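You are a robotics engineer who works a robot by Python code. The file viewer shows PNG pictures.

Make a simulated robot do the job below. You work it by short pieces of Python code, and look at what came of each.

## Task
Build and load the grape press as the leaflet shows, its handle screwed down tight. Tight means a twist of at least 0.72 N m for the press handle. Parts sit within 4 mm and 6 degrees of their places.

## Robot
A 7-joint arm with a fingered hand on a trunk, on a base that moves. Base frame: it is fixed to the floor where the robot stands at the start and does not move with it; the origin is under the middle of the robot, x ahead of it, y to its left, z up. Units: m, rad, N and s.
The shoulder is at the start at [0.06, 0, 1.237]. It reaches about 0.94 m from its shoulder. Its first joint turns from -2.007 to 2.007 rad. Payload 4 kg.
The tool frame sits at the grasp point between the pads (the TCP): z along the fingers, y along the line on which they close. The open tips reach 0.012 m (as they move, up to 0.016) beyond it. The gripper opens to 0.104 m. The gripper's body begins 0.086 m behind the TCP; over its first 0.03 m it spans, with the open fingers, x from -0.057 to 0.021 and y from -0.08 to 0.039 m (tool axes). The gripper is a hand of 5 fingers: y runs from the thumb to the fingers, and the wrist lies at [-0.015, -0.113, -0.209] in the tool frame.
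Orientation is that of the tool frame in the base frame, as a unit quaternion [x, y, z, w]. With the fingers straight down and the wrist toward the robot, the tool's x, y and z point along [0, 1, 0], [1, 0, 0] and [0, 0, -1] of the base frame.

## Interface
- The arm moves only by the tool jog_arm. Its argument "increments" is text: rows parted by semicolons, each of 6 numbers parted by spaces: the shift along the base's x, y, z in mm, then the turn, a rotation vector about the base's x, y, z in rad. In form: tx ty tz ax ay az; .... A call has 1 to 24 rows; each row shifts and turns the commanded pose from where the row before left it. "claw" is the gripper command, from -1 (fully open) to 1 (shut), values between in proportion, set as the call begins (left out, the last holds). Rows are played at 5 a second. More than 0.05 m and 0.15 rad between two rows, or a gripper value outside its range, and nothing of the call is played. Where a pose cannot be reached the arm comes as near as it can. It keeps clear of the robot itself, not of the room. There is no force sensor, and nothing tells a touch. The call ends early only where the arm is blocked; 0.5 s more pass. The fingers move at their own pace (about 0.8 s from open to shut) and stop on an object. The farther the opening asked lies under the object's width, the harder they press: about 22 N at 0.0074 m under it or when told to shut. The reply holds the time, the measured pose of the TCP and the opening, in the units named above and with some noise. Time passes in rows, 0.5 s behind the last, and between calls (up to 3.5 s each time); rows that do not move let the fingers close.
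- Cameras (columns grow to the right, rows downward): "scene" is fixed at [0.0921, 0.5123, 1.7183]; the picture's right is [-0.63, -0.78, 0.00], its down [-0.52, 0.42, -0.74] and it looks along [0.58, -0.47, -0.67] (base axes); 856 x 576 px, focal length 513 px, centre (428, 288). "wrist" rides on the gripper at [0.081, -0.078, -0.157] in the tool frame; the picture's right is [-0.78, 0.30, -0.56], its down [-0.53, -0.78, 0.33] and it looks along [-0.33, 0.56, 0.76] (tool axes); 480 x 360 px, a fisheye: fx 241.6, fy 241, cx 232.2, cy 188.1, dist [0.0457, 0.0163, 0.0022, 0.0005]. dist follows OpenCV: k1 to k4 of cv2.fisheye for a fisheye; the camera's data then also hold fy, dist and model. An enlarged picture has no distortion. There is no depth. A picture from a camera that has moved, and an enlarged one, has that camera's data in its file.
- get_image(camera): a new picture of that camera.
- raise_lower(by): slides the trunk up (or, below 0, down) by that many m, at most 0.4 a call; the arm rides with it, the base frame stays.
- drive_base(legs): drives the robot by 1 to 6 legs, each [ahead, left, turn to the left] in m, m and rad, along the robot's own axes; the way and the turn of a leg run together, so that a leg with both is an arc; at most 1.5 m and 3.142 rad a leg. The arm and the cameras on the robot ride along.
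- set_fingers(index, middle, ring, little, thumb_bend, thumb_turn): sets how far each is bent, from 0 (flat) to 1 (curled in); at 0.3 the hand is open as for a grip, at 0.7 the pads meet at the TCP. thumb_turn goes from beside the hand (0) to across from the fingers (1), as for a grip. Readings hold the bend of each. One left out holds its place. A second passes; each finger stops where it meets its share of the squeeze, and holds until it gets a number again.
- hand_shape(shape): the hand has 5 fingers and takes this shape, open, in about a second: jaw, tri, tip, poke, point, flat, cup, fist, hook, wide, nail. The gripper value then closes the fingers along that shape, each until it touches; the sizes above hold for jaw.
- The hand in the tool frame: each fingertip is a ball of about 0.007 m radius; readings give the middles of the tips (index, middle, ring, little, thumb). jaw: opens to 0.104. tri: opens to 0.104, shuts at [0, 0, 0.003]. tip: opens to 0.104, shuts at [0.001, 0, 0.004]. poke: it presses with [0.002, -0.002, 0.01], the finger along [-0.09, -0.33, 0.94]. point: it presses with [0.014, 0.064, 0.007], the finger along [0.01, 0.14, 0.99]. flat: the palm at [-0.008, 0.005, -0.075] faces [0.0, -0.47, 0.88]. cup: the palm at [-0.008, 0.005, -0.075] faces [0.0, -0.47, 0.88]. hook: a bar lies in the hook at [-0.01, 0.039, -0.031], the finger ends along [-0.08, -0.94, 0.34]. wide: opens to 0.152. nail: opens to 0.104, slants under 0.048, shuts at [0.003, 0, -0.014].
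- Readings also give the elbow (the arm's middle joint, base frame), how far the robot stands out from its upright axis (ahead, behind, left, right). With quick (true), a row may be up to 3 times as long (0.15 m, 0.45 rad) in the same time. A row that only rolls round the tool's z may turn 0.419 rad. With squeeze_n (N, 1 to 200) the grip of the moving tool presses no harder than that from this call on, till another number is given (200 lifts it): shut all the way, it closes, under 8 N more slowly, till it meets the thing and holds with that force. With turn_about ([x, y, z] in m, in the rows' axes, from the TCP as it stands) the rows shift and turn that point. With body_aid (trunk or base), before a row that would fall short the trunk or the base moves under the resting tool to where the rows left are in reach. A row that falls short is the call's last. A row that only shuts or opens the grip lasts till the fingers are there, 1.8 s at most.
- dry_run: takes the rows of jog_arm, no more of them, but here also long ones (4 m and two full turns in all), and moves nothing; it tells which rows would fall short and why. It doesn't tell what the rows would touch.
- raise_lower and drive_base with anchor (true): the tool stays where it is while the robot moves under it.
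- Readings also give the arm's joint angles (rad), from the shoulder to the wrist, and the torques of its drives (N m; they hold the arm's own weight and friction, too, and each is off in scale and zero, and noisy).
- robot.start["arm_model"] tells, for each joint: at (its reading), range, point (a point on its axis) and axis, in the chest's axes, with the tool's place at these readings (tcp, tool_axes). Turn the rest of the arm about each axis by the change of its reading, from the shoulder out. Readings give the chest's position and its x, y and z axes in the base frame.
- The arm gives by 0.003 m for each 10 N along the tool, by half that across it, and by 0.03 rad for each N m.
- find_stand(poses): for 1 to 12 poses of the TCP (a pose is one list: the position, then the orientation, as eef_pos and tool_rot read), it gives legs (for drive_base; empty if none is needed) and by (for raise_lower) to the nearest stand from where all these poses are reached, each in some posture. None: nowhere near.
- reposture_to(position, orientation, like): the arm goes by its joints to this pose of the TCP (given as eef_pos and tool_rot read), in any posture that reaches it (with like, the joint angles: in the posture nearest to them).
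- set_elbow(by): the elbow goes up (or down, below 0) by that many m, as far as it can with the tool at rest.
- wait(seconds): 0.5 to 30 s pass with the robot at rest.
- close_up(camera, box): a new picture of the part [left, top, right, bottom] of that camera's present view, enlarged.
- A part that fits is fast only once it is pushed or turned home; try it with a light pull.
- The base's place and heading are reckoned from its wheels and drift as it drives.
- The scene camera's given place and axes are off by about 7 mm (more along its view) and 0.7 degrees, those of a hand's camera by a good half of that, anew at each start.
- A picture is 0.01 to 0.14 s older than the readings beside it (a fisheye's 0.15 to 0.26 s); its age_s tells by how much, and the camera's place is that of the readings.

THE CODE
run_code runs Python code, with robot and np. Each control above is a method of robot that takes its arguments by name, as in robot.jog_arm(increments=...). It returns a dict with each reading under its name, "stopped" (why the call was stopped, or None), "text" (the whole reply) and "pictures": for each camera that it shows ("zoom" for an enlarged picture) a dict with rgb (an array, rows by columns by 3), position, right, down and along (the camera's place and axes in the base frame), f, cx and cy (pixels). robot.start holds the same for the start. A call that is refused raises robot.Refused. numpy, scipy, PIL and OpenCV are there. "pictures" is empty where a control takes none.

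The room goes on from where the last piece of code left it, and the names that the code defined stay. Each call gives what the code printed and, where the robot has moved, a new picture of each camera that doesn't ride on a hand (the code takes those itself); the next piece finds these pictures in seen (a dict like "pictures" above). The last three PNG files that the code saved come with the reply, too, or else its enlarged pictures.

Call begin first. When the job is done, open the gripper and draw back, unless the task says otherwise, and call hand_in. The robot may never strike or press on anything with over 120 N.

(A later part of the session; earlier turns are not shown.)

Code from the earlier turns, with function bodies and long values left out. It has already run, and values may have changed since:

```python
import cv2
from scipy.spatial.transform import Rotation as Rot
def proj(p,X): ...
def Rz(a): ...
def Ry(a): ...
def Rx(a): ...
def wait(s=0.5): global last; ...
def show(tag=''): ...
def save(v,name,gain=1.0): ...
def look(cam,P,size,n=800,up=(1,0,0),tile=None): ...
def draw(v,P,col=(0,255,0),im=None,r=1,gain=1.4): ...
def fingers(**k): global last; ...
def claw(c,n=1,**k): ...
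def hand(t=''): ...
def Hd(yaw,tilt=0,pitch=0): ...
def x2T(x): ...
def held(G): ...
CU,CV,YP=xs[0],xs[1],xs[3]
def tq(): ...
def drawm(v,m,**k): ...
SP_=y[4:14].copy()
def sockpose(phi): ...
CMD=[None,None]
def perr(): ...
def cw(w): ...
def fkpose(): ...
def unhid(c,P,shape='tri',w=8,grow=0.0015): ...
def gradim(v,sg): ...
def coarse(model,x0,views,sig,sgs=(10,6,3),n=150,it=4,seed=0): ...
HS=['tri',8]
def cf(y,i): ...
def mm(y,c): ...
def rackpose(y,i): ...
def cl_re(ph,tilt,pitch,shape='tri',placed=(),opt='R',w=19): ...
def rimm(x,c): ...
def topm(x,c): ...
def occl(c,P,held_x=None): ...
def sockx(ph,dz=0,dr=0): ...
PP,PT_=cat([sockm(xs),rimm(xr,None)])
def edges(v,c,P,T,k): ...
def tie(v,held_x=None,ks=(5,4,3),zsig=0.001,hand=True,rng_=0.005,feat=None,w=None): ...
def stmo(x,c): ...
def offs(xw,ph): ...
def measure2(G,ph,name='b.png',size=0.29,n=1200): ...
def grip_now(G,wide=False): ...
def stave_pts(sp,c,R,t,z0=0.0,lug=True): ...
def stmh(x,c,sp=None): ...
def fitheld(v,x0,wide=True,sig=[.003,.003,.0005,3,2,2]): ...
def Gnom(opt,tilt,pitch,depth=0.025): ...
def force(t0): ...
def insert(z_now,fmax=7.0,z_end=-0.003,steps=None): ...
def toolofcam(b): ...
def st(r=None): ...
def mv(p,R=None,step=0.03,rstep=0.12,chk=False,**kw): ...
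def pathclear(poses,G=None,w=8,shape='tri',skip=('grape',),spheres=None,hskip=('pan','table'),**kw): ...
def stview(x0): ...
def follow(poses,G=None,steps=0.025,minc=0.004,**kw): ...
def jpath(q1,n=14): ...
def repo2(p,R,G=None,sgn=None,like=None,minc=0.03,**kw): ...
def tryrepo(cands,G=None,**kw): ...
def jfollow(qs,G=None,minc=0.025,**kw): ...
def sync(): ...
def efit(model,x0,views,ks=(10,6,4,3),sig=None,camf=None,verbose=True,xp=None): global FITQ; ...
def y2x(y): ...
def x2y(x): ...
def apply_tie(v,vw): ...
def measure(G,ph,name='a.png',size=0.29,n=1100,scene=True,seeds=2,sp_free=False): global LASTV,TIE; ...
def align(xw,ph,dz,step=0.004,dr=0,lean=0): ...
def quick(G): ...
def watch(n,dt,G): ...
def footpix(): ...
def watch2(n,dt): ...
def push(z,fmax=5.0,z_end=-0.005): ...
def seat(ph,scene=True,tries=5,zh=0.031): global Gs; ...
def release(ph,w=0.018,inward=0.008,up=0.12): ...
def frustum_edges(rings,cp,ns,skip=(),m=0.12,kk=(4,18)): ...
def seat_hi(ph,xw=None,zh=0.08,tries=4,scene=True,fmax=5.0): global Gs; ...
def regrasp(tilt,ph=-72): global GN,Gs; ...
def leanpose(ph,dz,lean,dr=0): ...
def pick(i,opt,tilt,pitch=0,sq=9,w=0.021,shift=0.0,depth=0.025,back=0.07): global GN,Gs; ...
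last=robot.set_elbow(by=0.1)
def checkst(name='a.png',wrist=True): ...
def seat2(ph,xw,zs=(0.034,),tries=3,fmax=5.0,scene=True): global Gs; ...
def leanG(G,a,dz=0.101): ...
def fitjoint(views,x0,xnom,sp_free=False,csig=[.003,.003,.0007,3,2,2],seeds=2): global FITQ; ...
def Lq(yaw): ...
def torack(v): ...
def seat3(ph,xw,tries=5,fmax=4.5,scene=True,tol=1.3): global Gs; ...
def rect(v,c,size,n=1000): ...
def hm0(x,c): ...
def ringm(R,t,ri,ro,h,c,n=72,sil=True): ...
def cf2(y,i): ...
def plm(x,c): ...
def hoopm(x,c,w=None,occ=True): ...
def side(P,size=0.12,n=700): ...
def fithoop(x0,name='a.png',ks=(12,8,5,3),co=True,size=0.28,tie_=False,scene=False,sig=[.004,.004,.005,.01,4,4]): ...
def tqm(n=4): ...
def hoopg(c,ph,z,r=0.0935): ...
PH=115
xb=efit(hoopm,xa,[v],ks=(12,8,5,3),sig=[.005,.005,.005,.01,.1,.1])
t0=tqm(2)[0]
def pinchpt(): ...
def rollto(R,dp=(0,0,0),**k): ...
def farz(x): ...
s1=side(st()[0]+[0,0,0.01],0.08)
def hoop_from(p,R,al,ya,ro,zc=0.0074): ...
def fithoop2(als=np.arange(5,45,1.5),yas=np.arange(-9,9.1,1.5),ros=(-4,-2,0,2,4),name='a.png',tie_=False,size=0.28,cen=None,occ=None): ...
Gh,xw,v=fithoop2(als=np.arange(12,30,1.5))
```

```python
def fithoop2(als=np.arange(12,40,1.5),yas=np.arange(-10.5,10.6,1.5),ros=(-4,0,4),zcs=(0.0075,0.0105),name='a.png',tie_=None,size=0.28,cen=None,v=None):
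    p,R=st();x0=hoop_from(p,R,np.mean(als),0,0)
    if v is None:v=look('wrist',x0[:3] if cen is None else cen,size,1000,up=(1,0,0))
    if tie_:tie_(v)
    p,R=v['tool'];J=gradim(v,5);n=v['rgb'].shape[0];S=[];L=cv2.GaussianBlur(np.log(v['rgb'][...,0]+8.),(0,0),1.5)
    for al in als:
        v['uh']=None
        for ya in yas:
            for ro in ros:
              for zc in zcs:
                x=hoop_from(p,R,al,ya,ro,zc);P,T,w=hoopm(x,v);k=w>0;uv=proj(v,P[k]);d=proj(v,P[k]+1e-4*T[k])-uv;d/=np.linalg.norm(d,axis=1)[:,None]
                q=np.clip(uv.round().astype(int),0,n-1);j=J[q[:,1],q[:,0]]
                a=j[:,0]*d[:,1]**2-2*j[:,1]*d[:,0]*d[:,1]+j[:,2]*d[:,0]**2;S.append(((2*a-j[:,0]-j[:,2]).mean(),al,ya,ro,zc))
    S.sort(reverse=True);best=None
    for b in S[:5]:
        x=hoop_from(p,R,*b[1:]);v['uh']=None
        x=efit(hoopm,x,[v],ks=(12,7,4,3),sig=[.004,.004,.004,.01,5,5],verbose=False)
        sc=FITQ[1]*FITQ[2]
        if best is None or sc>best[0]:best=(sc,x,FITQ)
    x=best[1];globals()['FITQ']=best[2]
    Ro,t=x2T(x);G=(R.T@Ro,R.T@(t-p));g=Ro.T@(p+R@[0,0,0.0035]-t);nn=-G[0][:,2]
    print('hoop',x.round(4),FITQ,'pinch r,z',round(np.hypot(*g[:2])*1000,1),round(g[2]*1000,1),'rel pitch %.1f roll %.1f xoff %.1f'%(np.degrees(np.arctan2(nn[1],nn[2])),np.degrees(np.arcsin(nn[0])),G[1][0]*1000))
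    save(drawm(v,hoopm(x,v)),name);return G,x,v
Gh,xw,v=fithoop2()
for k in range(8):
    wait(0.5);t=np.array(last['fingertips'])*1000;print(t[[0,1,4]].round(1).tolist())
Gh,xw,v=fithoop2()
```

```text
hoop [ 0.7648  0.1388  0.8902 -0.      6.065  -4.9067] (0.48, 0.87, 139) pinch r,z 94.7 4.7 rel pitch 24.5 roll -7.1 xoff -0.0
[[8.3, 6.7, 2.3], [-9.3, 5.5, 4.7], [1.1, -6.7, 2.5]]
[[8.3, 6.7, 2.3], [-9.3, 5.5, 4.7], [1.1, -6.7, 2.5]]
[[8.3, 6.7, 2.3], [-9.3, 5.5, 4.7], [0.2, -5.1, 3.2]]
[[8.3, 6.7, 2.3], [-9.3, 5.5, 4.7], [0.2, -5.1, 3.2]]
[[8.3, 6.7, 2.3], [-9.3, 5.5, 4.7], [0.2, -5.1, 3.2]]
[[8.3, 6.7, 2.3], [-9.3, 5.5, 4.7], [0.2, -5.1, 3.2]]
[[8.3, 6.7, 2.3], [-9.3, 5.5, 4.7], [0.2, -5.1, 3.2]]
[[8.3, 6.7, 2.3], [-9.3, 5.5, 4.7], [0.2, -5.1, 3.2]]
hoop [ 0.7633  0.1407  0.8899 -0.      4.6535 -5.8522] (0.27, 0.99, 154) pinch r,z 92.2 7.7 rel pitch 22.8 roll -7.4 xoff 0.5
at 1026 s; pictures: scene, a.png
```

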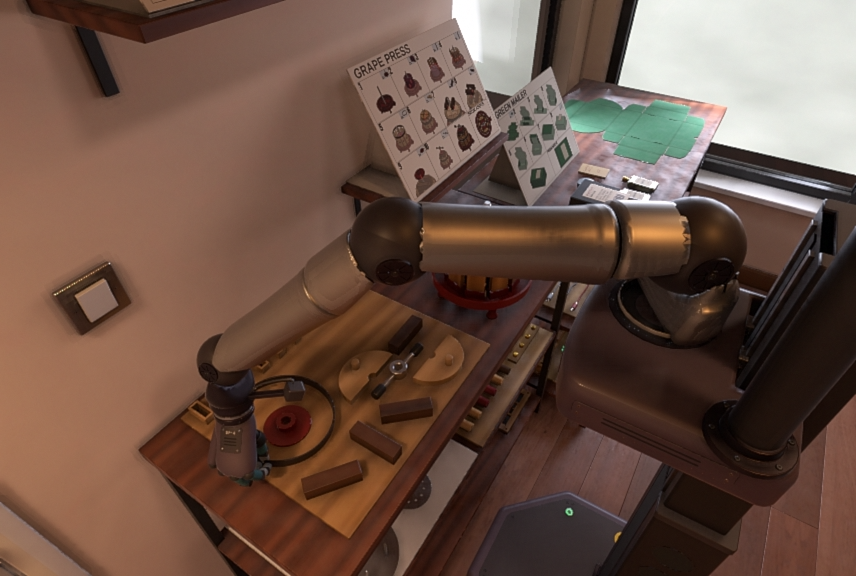

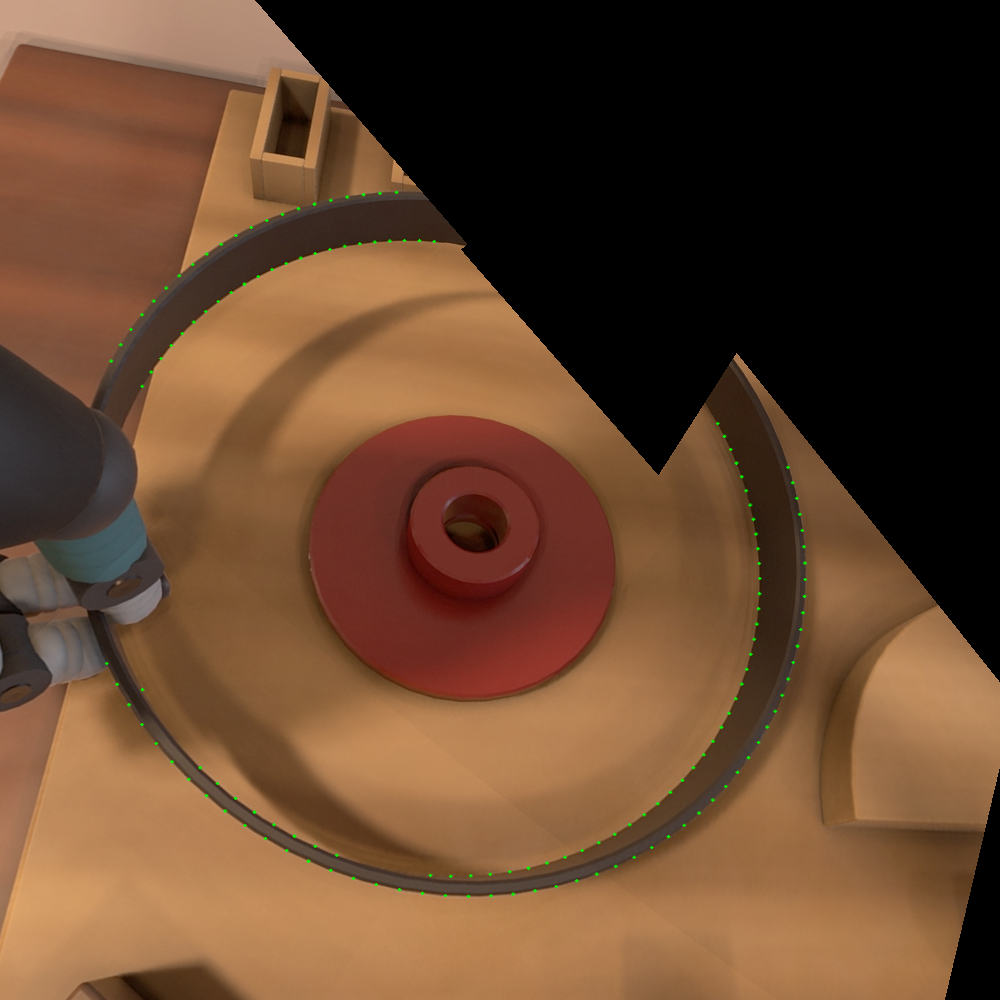

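```python
def level(xw,dp=(0,0,0),**k):
    Ro,t=x2T(xw);n=Ro[:,2];ax=np.cross(n,[0,0,1.]);s=np.linalg.norm(ax);dR=Rot.from_rotvec(ax/max(s,1e-9)*np.arcsin(s)).as_matrix()
    rollto(dR@CMD[1],dp,**k)
level(xw,rstep=0.03);wait()
Gh,xw,v=fithoop2(ros=(-10,-7,-4,0),als=np.arange(18,34,1.5))
for k in range(2):
    mv(CMD[0]+[0,0,0.02],step=0.01);mv(CMD[0]+[-0.015,0,-0.02],step=0.01);mv(CMD[0]+[0.015,0,0],step=0.008);wait(2);hand()
    Gh,xw,v=fithoop2(ros=(-10,-7,-4,0),als=np.arange(18,34,1.5))
```

```text
hoop [ 0.7669  0.1411  0.8925  0.     -0.5494  1.4516] (0.26, 0.99, 139) pinch r,z 92.3 7.6 rel pitch 22.8 roll -5.9 xoff -4.1
 w 0.0 bend [0.7, 0.7, 1.0, 1.0, 0.7, 1.0] tips [[8, 6, 4], [-8, 7, 4], [-25, -5, -66], [-37, -7, -70], [0, -5, 3]]
hoop [ 0.7698  0.1433  0.8927  0.     -0.8715  1.8352] (0.28, 0.97, 147) pinch r,z 92.3 7.5 rel pitch 22.7 roll -5.3 xoff -5.5
 w 0.0 bend [0.71, 0.7, 1.0, 1.0, 0.71, 1.0] tips [[10, 7, 3], [-9, 6, 3], [-25, -5, -66], [-37, -7, -70], [0, -5, 3]]
hoop [ 0.7708  0.1437  0.8931 -0.     -0.0151  0.7056] (0.25, 0.98, 139) pinch r,z 92.7 6.9 rel pitch 23.0 roll -6.8 xoff -7.2
at 1038 s; pictures: scene, a.png
```

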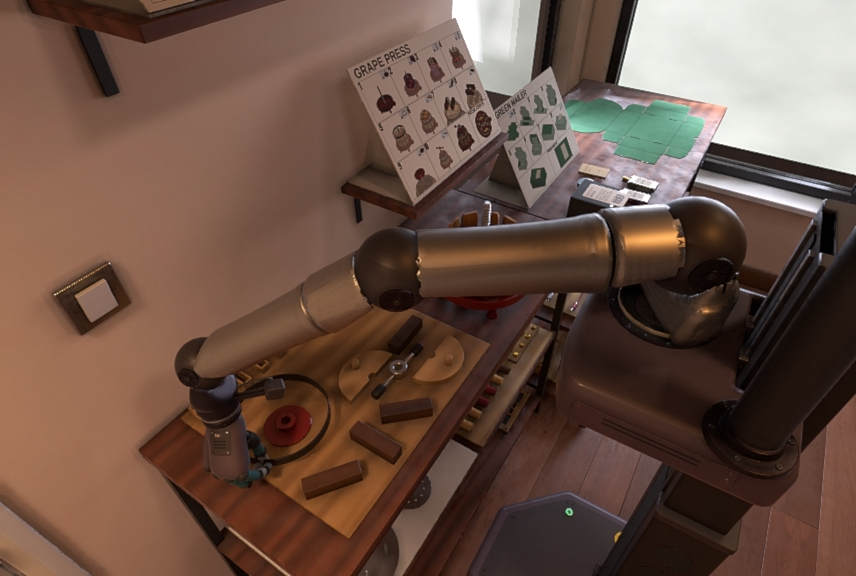

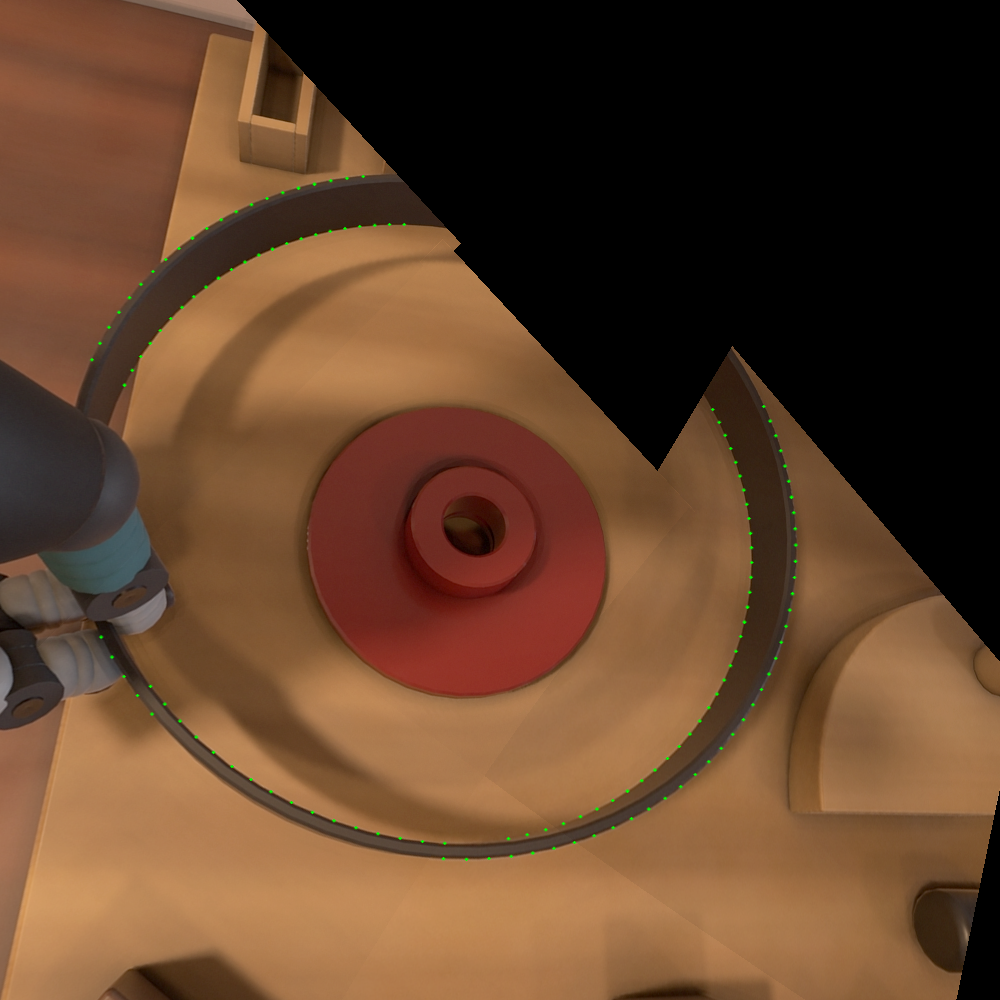

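```python
a_=np.arange(36)*np.pi/18;HOS=np.c_[0.0935*np.cos(a_),0.0935*np.sin(a_),0*a_+0.009,0*a_+0.0105]
def hoop_tool(G,c,ph):
    """tool pose that puts the hoop level, bottom centre at c, pinch at azimuth ph"""
    g=G[0].T@(np.array([0,0,0.0035])-G[1]);az=np.degrees(np.arctan2(g[1],g[0]));Ro=Rz(ph-az);R=Ro@G[0].T;return np.array(c)-R@G[1],R
kwh=dict(w=2,spheres=HOS)
follow([hoop_tool(Gh,[0.76,0.13,0.93],118),hoop_tool(Gh,[0.68,-0.05,0.98],100),hoop_tool(Gh,[0.64,-0.17,1.06],90),hoop_tool(Gh,[0.635,-0.19,1.15],90)],Gh,steps=0.012,**kwh);wait();show();hand()
Gh,xw,v=fithoop2(ros=(-10,-7,-4,0),als=np.arange(18,34,1.5))
```

```text
clear (0.0185, 'table', 'middle', 0, np.float64(0.0))
 p [ 0.6323 -0.0953  1.1626] w 0.0 q [-0.223  0.579 -0.309  1.759  0.503  1.004 -1.833]
 w 0.0 bend [0.71, 0.7, 1.0, 1.0, 0.7, 1.0] tips [[9, 5, 3], [-9, 6, 3], [-25, -5, -66], [-37, -7, -70], [0, -6, 3]]
hoop [ 0.6298 -0.1893  1.1533 -0.     -0.3772 -0.6805] (0.28, 0.92, 136) pinch r,z 92.7 6.7 rel pitch 22.7 roll -7.8 xoff -5.3
at 1049 s; pictures: scene, a.png
```

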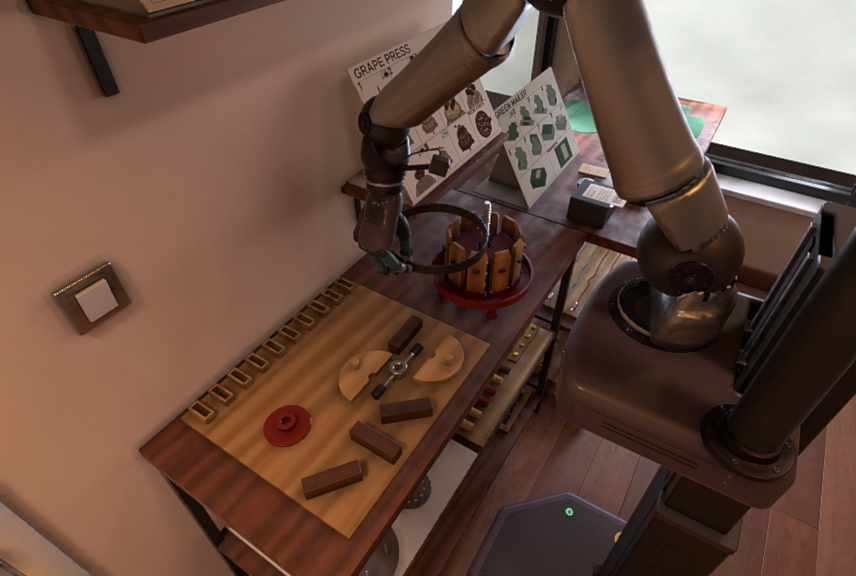

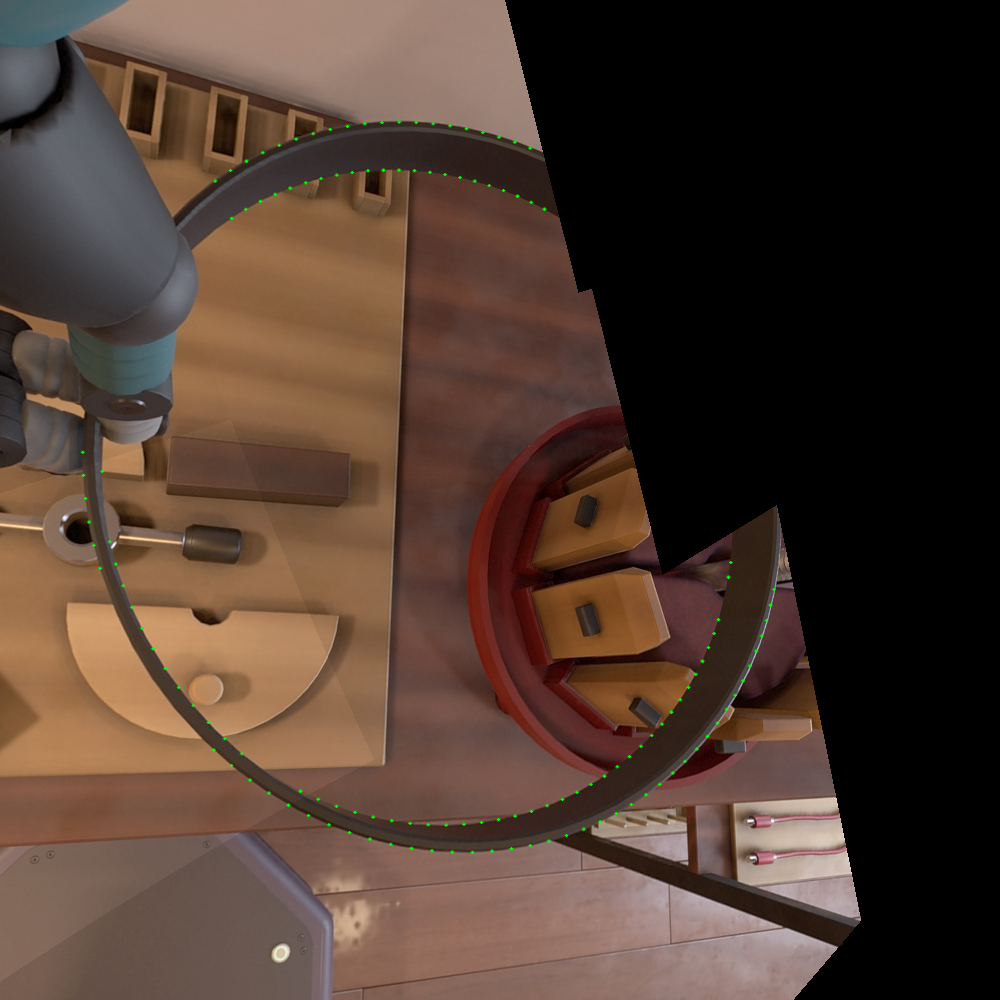

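```python
def stavetops():
    P=[];T=[]
    for ph in range(0,360,36):
        R,t=sockpose(ph);x0,x1,y,z=-0.006,-0.006+SP_[5],SP_[4]/2,SP_[2]
        for a,b,n in(((x0,-y,z),(x0,y,z),7),((x1,-y,z),(x1,y,z),7),((x0,y,z),(x1,y,z),1),((x0,-y,z),(x1,-y,z),1)):
            a=np.array(a);b=np.array(b);s=(np.arange(n)+0.5)/n;P.append((a+s[:,None]*(b-a))@R.T+t);T.append(np.tile((b-a)/np.linalg.norm(b-a),(n,1))@R.T)
    return np.vstack(P),np.vstack(T)
STP,STT=stavetops();FT2=(np.vstack([PP,STP]),np.vstack([PT_,STT]))
def occl2(c,P,sd,s1=0.2):
    o=c['position'];s=np.linspace(0.002,s1,100);D=o-P;D/=np.linalg.norm(D,axis=1)[:,None]
    Q=(P[:,None]+D[:,None]*s[None,:,None]).reshape(-1,3);return (sd(Q).reshape(len(P),-1)>0).all(1)
def sd_hoop(Q,x,g=0.003):
    R,t=x2T(x);q=(Q-t)@R;return np.maximum(np.abs(np.hypot(q[:,0],q[:,1])-0.0935)-0.0015,np.abs(q[:,2]-0.009)-0.009)-g
def tie2(v,sd=None,**k):
    w=np.r_[occl(v,PP),np.ones(len(STP),bool)]
    if sd is not None:w=w*occl2(v,FT2[0],sd)
    tie(v,feat=FT2,w=w,**k)
def meashoop():
    global Gh
    x0=held(Gh);Gh,xw,v=fithoop2(ros=(-10,-7,-4),als=np.arange(19,30,1.5),tie_=lambda v:tie2(v,lambda Q:sd_hoop(Q,x0,0.005)),size=0.30)
    print('off',((xw[:3]-[CU,CV,0.996])*1000).round(1),xw[4:].round(1),'perr',perr()[:3])
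    save(draw(v,np.vstack([FT2[0][v['pw']>0],(lambda m:m[0][m[2]>0])(hoopm(xw,v))]),r=2),'a.png');return xw,v
follow([hoop_tool(Gh,[CU-0.003,CV,1.15],90),hoop_tool(Gh,[CU,CV,1.062],90)],Gh,steps=0.012,**kwh);wait();show();hand()
xw,v=meashoop()
```

```text
clear (0.0099, 'leaflet', 'part', 1, np.float64(1.0))
 p [ 0.6322 -0.3121  1.0723] w 0.0 q [ 0.225  0.89  -0.344  1.557  0.517  1.03  -2.314]
 w 0.0 bend [0.71, 0.7, 1.0, 1.0, 0.7, 1.0] tips [[9, 5, 3], [-7, 6, 3], [-25, -5, -66], [-37, -7, -70], [1, -6, 2]]
tie [ 0.9  -0.33 -1.92] 0.05 0.8 0.88 157 score 1.65
hoop [ 0.6331 -0.4065  1.0604 -0.     -0.0088  1.0382] (0.2, 0.96, 136) pinch r,z 92.7 6.7 rel pitch 22.7 roll -7.0 xoff -5.4
off [ 0.1  1.  64.4] [-0.  1.] perr [-1.24  1.32  0.36]
at 1056 s; pictures: scene, a.png
```

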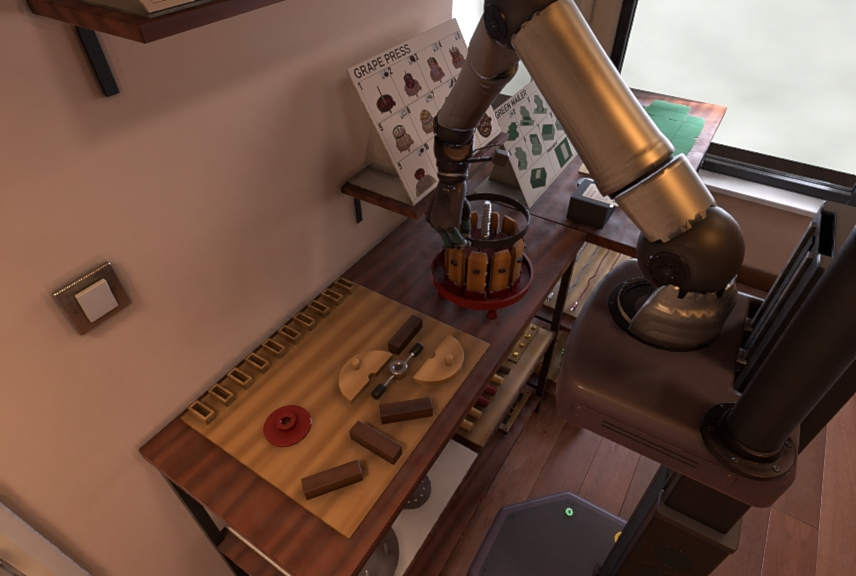

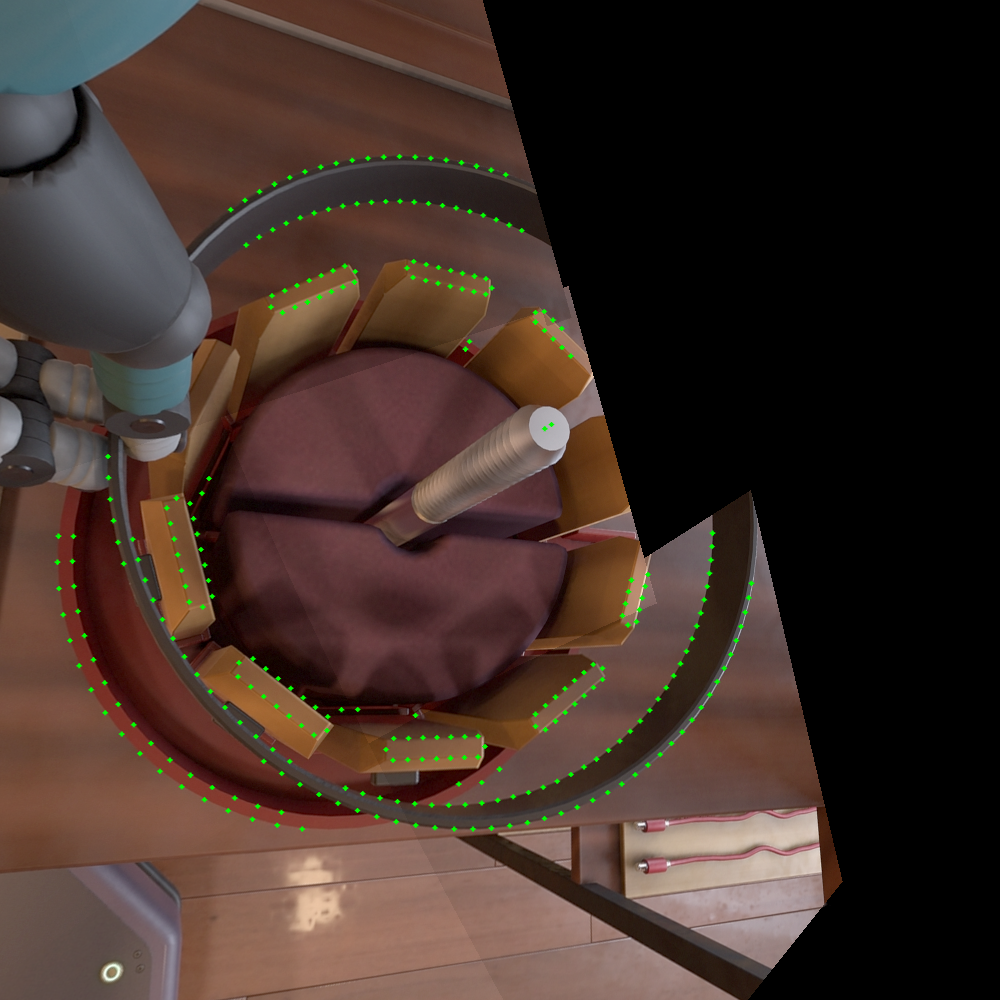

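```python
def hoop_to(xw,zn,th,dv=0.0,**k):
    """near side's bottom at zn, far side lower by tilt th; from the measured pose xw"""
    Ra,ta=x2T(xw);Rb=Rx(th);tb=np.array([CU,CV+dv,zn-0.0935*np.sin(np.radians(th))])
    dR=Rb@Ra.T;pa=ta-Ra@Gh[0].T@Gh[1] if False else None
    Rt=CMD[1];arm=-(Rt@Gh[1]);mv(CMD[0]+(tb+dR@arm)-(ta+arm),dR@Rt,**k)
t0=tq()
hoop_to(xw,1.044,1.5,step=0.005,rstep=0.02);print(force(t0).round(1));wait();xw,v=meashoop()
t0=tq();hoop_to(xw,1.034,3.5,step=0.003,rstep=0.015);print(force(t0).round(1));wait();xw,v=meashoop()
save(side([CU,CV,1.02],0.24,900),'b.png',1.3)
```

```text
[-0.3 -0.2  0.5]
tie [ 0.22  0.   -1.34] 0.08 0.79 0.8 156 score 1.59
hoop [ 0.6327 -0.4075  1.0427 -0.      1.6747 -0.192 ] (0.23, 0.94, 137) pinch r,z 92.7 6.6 rel pitch 22.7 roll -6.9 xoff -5.4
off [-0.2 -0.1 46.7] [ 1.7 -0.2] perr [-0.94  0.92  1.1 ]
[ 0.3 -0.3 -1.4]
tie [-1.08  0.52 -2.39] -0.02 0.89 0.83 151 score 1.75
hoop [ 0.6331 -0.4074  1.0287  0.      3.3369  0.4265] (0.31, 0.96, 137) pinch r,z 92.7 6.6 rel pitch 22.7 roll -6.9 xoff -5.3
off [ 0.1  0.  32.7] [3.3 0.4] perr [0.63 0.47 2.27]
at 1060 s; pictures: scene, a.png, b.png
```

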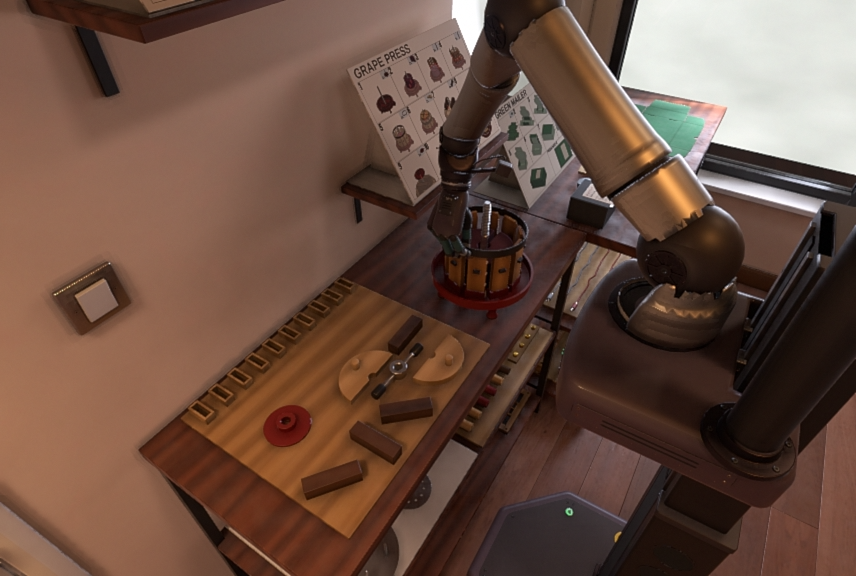

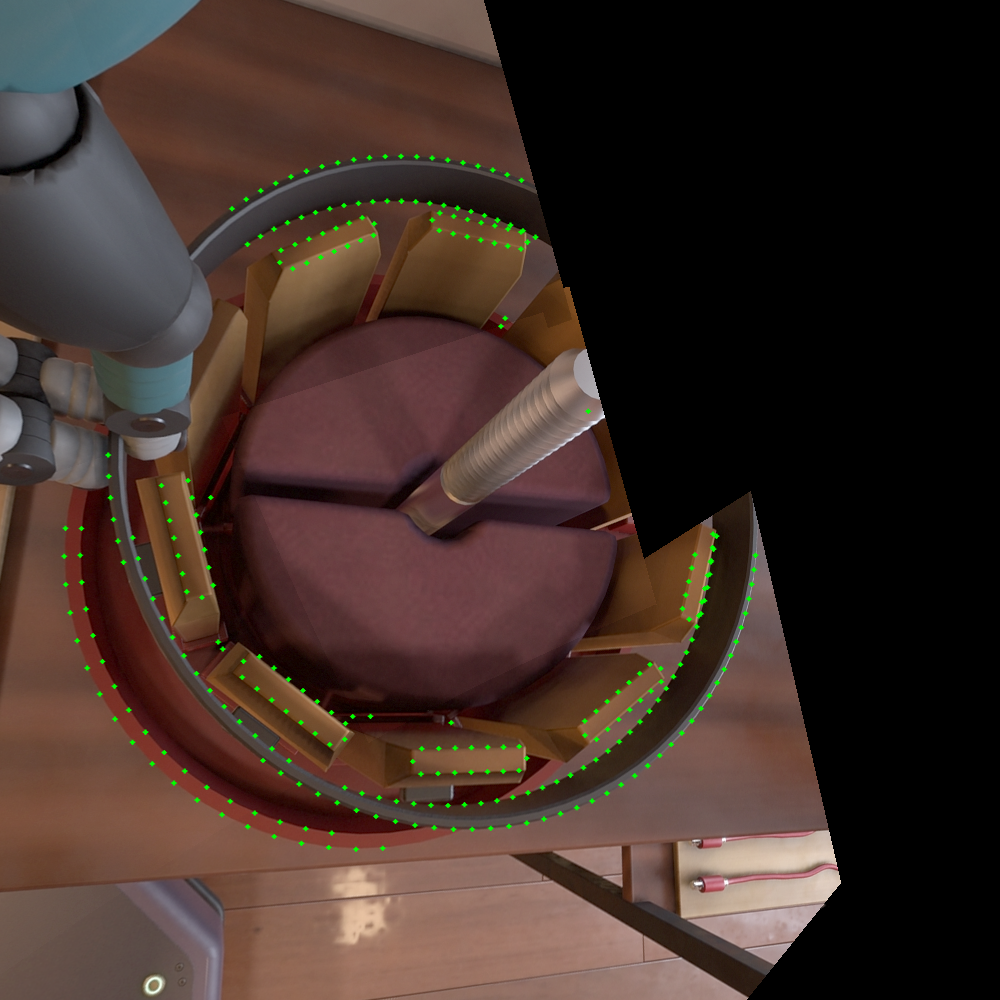

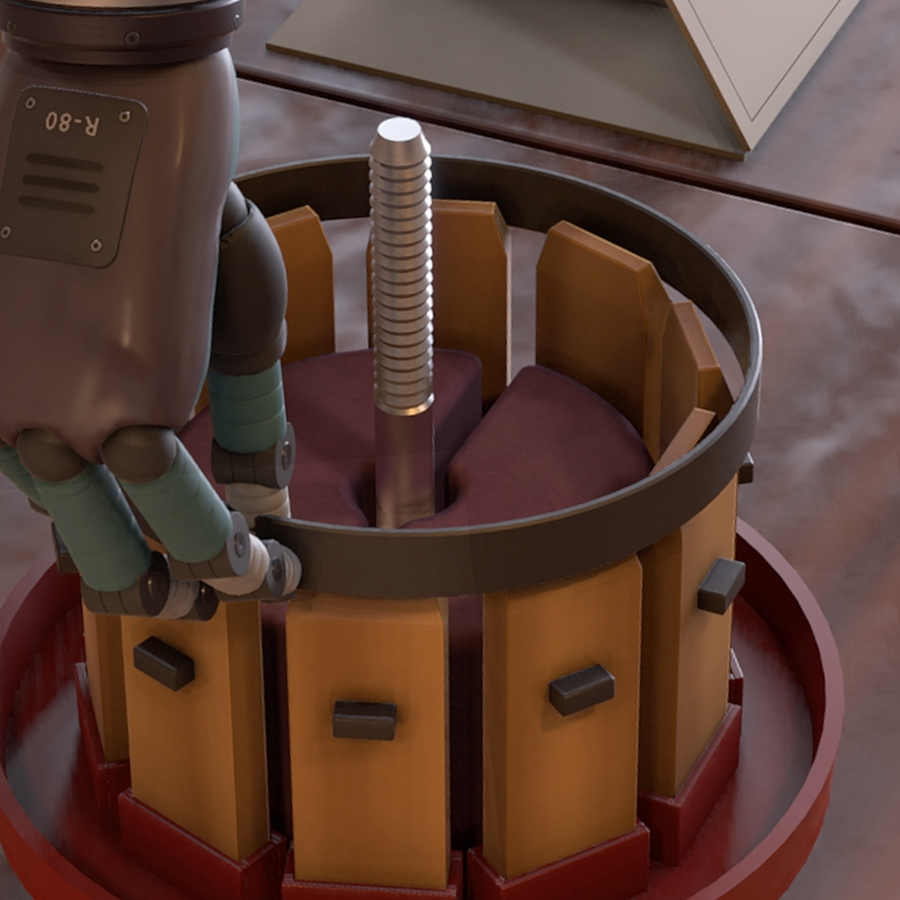

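```python
t0=tq();hoop_to(xw,1.028,5.5,dv=0.0003,step=0.002,rstep=0.012);print(force(t0).round(1));wait();xw,v=meashoop()
zn=xw[2]+0.0935*np.sin(np.radians(xw[4]))
for k in range(6):
    mv(CMD[0]+[0,0,-0.002]);zn-=0.002;F=force(t0);print(round(zn,4),F.round(1))
    if F[2]>3.0 or np.hypot(*F[:2])>5:break
wait();xw,v=meashoop()
save(side([CU,CV,1.02],0.24,900),'b.png',1.3)
```

```text
[ 0.2 -0.4 -0.3]
tie [ 0.28 -0.08 -1.61] 0.11 0.72 0.8 142 score 1.75
hoop [ 0.6325 -0.407   1.0174  0.      5.5566  0.5919] (0.84, 0.74, 126) pinch r,z 92.9 8.3 rel pitch 22.7 roll -6.3 xoff -5.2
off [-0.5  0.5 21.4] [5.6 0.6] perr [-0.77  1.23  1.7 ]
1.0245 [ 0.  -0.1  0.4]
1.0225 [-0.1  0.  -0. ]
1.0205 [-0.5 -0.4  0.1]
1.0185 [-0.3 -0.2  0.7]
1.0165 [0.2 0.  0.3]
1.0145 [-0.  -0.1  0.7]
tie [ 0.77 -0.79 -2.13] 0.03 0.71 0.71 136 score 1.76
hoop [ 0.6337 -0.4066  1.0041  0.      3.0742  0.5333] (0.73, 0.73, 119) pinch r,z 92.1 14.1 rel pitch 20.2 roll -6.4 xoff -6.6
off [0.7 0.9 8.1] [3.1 0.5] perr [-1.38  1.89  2.61]
at 1065 s; pictures: scene, a.png, b.png
```

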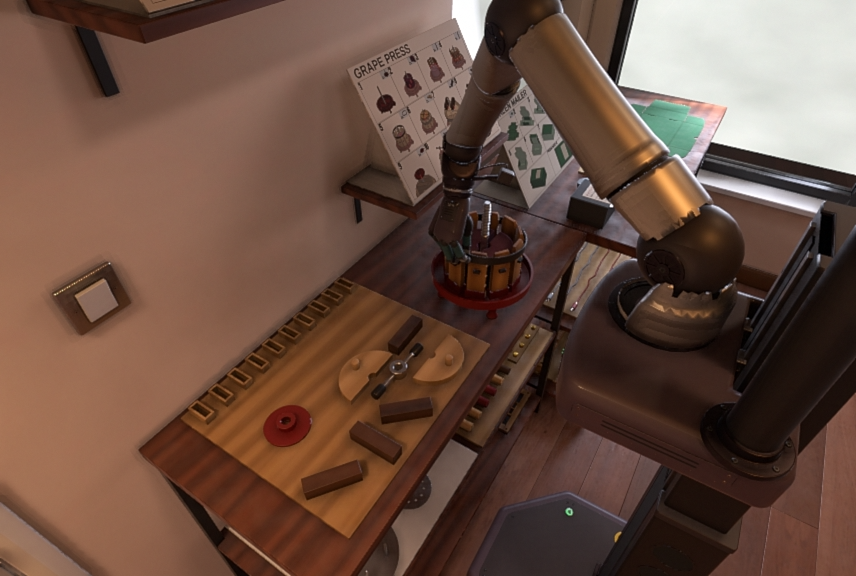

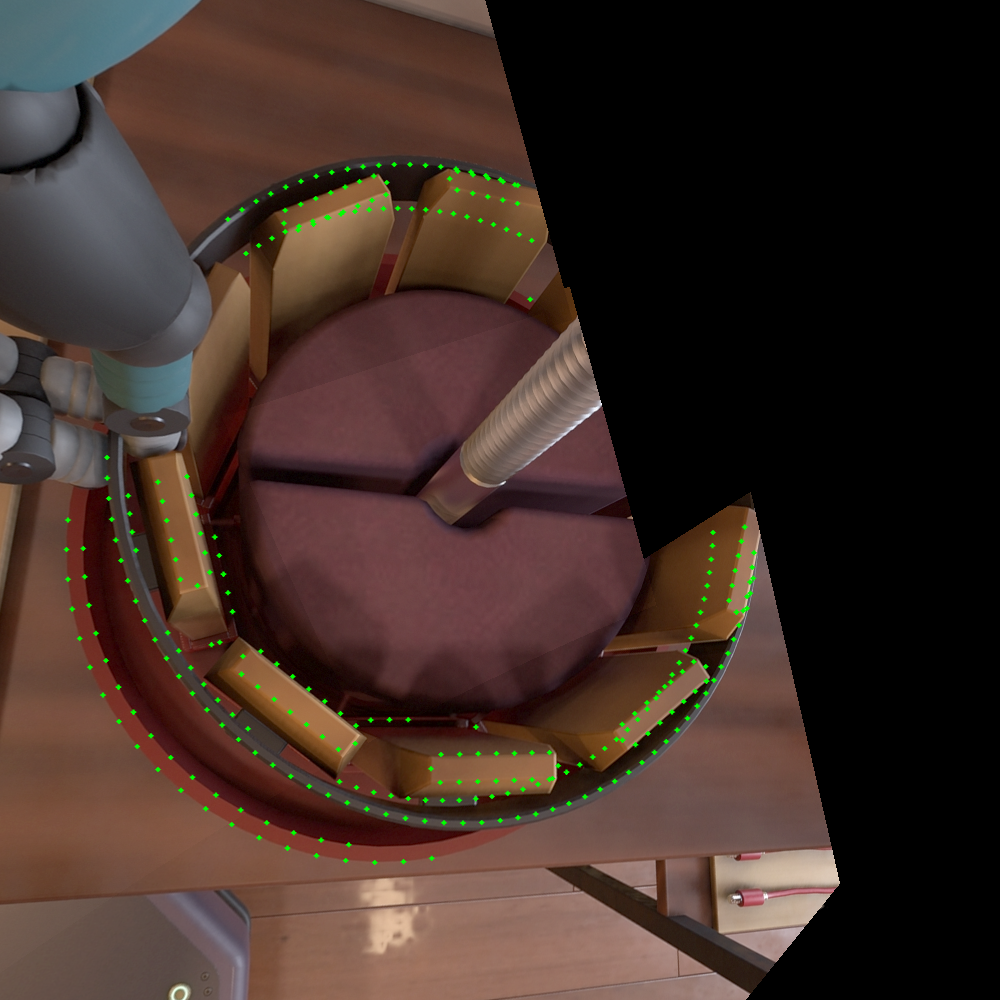

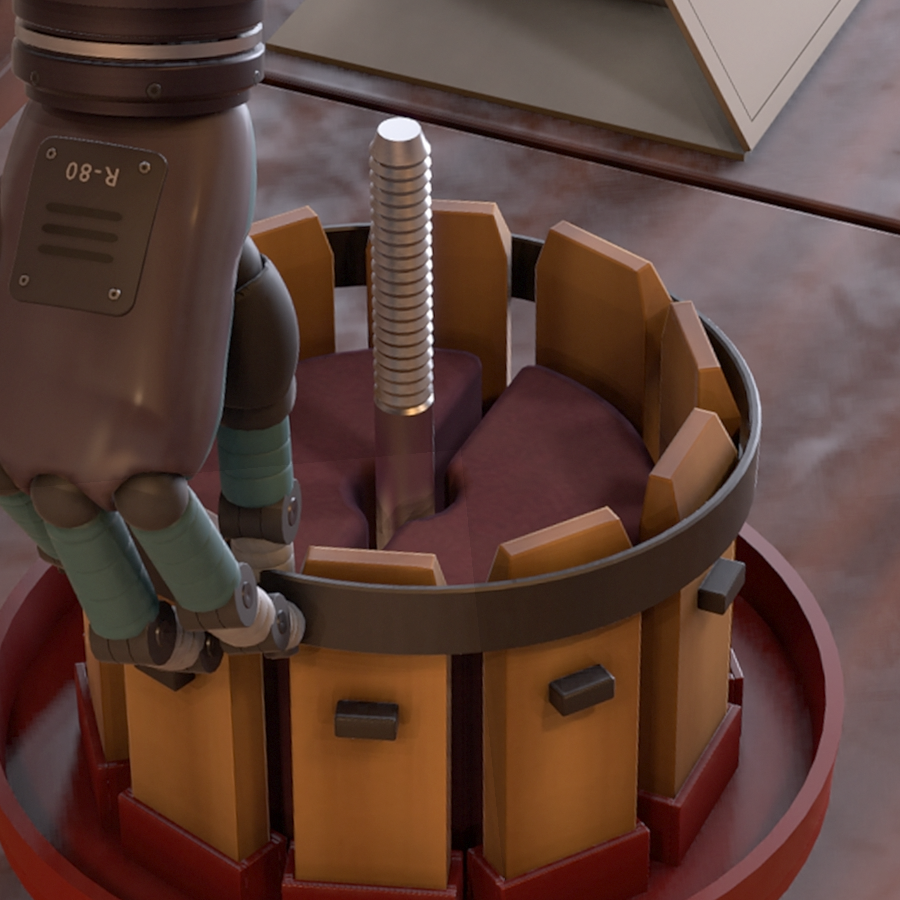

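```python
fingers(index=0.66,middle=0.66);hand();wait()
fingers(index=0.6,middle=0.6);hand()
s1=side([CU,CV,1.02],0.24,800)
t0=tq();mv(CMD[0]+[0,0,0.02],step=0.004);print(force(t0).round(1));mv(CMD[0]+[0,0.02,0.10],step=0.02);claw(cw(0.018),2);HS[1]=18
mv(CMD[0]+[0,0.05,0.03],Hd(90,0,10));wait()
s2=side([CU,CV,1.02],0.24,800);save(np.hstack([s1['rgb'],s2['rgb']]),'b.png',1.3)
```

```text
w 0.0055 bend [0.67, 0.67, 1.0, 1.0, 0.72, 1.0] tips [[10, 12, 4], [-7, 12, 3], [-25, -5, -66], [-36, -6, -70], [1, -6, 2]]
 w 0.0121 bend [0.6, 0.6, 1.0, 1.0, 0.73, 1.0] tips [[6, 20, 3], [-11, 20, 5], [-25, -5, -66], [-36, -6, -70], [1, -6, 2]]
[ 0.2  0.3 -1.3]
at 1073 s; pictures: scene, b.png
```

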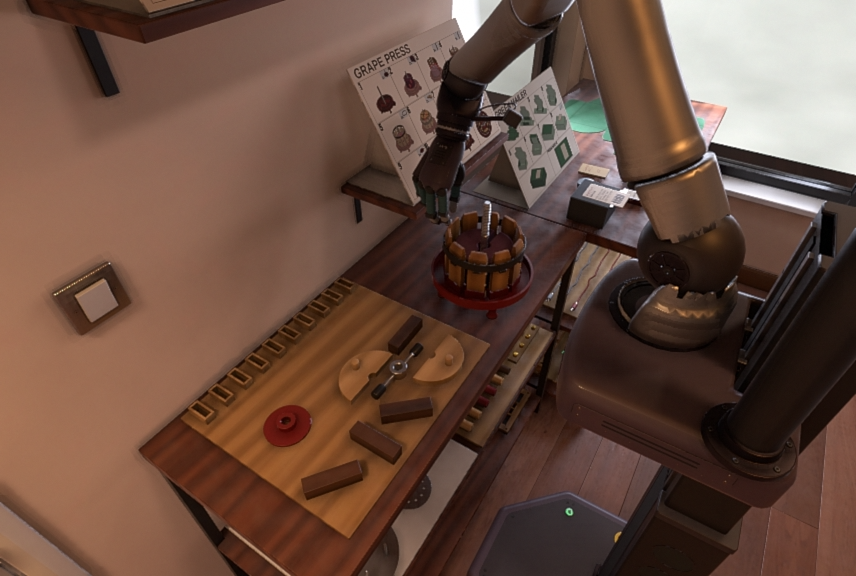

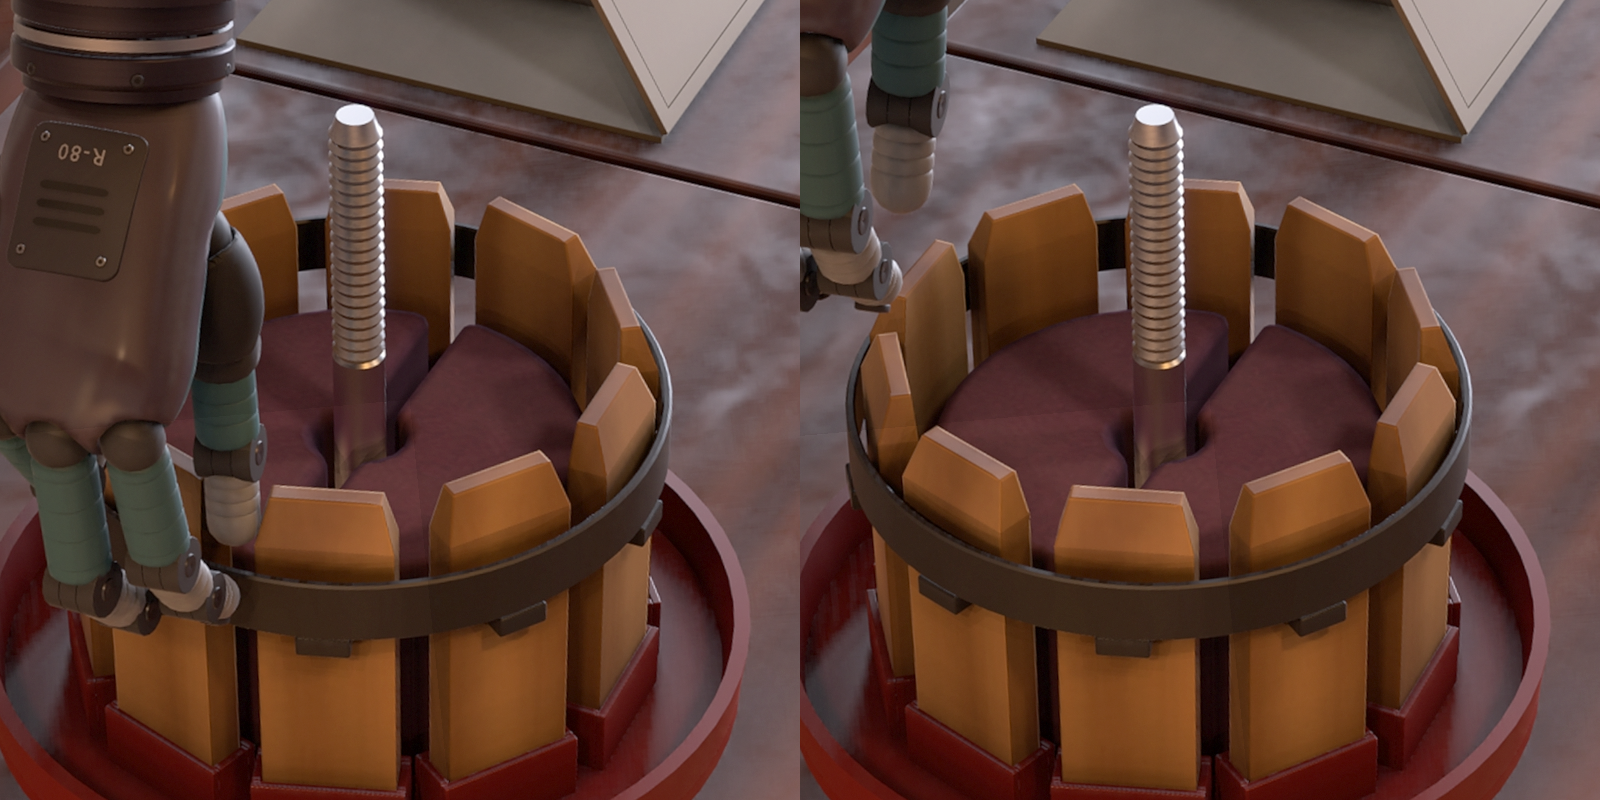

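```python
follow([(np.array([0.68,-0.12,1.12]),Hd(90,0,5)),(np.array([0.726,-0.033,0.985]),Hd(90,0,0))],None,w=18);claw(cw(0.04),3);HS[1]=40;wait();show()
vb=look('wrist',[0.70,-0.033,0.885],0.19,1100,up=(1,0,0));sb=side([0.70,-0.033,0.885],0.18,900)
BP=np.array([0.070,0.0012,0.014,0.045,0.008,0.020,0.010])  # R, flat offset, thickness, knob offset, knob r, knob h, notch r
def boardm(R,t,B,c):
    Rr,g,h,ko,kr,kh,nr=B;o=R.T@(c['position']-t);P=[];T=[];W=[]
    def add(Q,Tg,N,z0,z1,top=True):
        D=o-(Q+[0,0,z0]);f=(D*N).sum(1)/np.linalg.norm(D,axis=1)
        P.extend([Q+[0,0,z1],Q+[0,0,z0]]);T.extend([Tg,Tg]);W.extend([np.ones(len(Q)),(f>0.12)*1.])
    a=np.linspace(-1.5,1.5,40);N=np.c_[np.cos(a),np.sin(a),0*a];add(N*Rr,np.c_[-np.sin(a),np.cos(a),0*a],N,0,h)
    y=np.r_[np.linspace(-0.067,-0.014,14),np.linspace(0.014,0.067,14)];add(np.c_[0*y+g,y,0*y],np.tile([0,1.,0],(28,1)),np.tile([-1.,0,0],(28,1)),0,h)
    a=np.linspace(-1.2,1.2,9);N=np.c_[np.cos(a),np.sin(a),0*a];add(N*nr,np.c_[-np.sin(a),np.cos(a),0*a],-N,0,h)
    a=np.arange(16)*np.pi/8;N=np.c_[np.cos(a),np.sin(a),0*a];add(N*kr+[ko,0,0],np.c_[-np.sin(a),np.cos(a),0*a],N,h,h+kh)
    P=np.vstack(P);W=np.concatenate(W)
    # hidden behind the knob
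    D=o-P;s=np.linspace(0.004,0.05,24);Q=P[:,None]+(D/np.linalg.norm(D,axis=1)[:,None])[:,None]*s[None,:,None]
    hid=((np.hypot(Q[...,0]-ko,Q[...,1])<kr+0.0005)&(Q[...,2]<h+kh)&(Q[...,2]>h)).any(1);hid[-32:]=False
    return P@R.T+t,np.vstack(T)@R.T,W*~hid
def vis(c,P,grow=0.003):
    uh=unhid(c,P,HS[0],HS[1],grow=grow)*1.;uv=proj(c,P);n=c['rgb'].shape[0]
    val=cv2.erode((c['rgb'].max(2)>0).astype('u1'),np.ones((21,21),'u1'),borderValue=0)
    return uh*val[np.clip(uv[:,1].astype(int),0,n-1),np.clip(uv[:,0].astype(int),0,n-1)]
def bm0(x,c):
    P,T,w=boardm(Rz(x[3]),x[:3],x[4:11],c)
    if c.get('uh') is None:c['uh']=vis(c,P)
    return P,T,w*c['uh']
x=np.r_[0.6825,-0.033,0.871,-0.4,BP]
save(np.hstack([cv2.resize(drawm(q,bm0(x,q)),(800,800),interpolation=cv2.INTER_AREA) for q in(vb,sb)]),'a.png')
```

```text
clear (0.099, 'leaflet', 'flange', 1, np.float64(0.38))
 p [ 0.7247 -0.0315  0.9864] w 0.0392 q [ 0.047  1.121 -0.017  1.436  0.927  0.871 -2.34 ]
at 1079 s; pictures: scene, a.png
```

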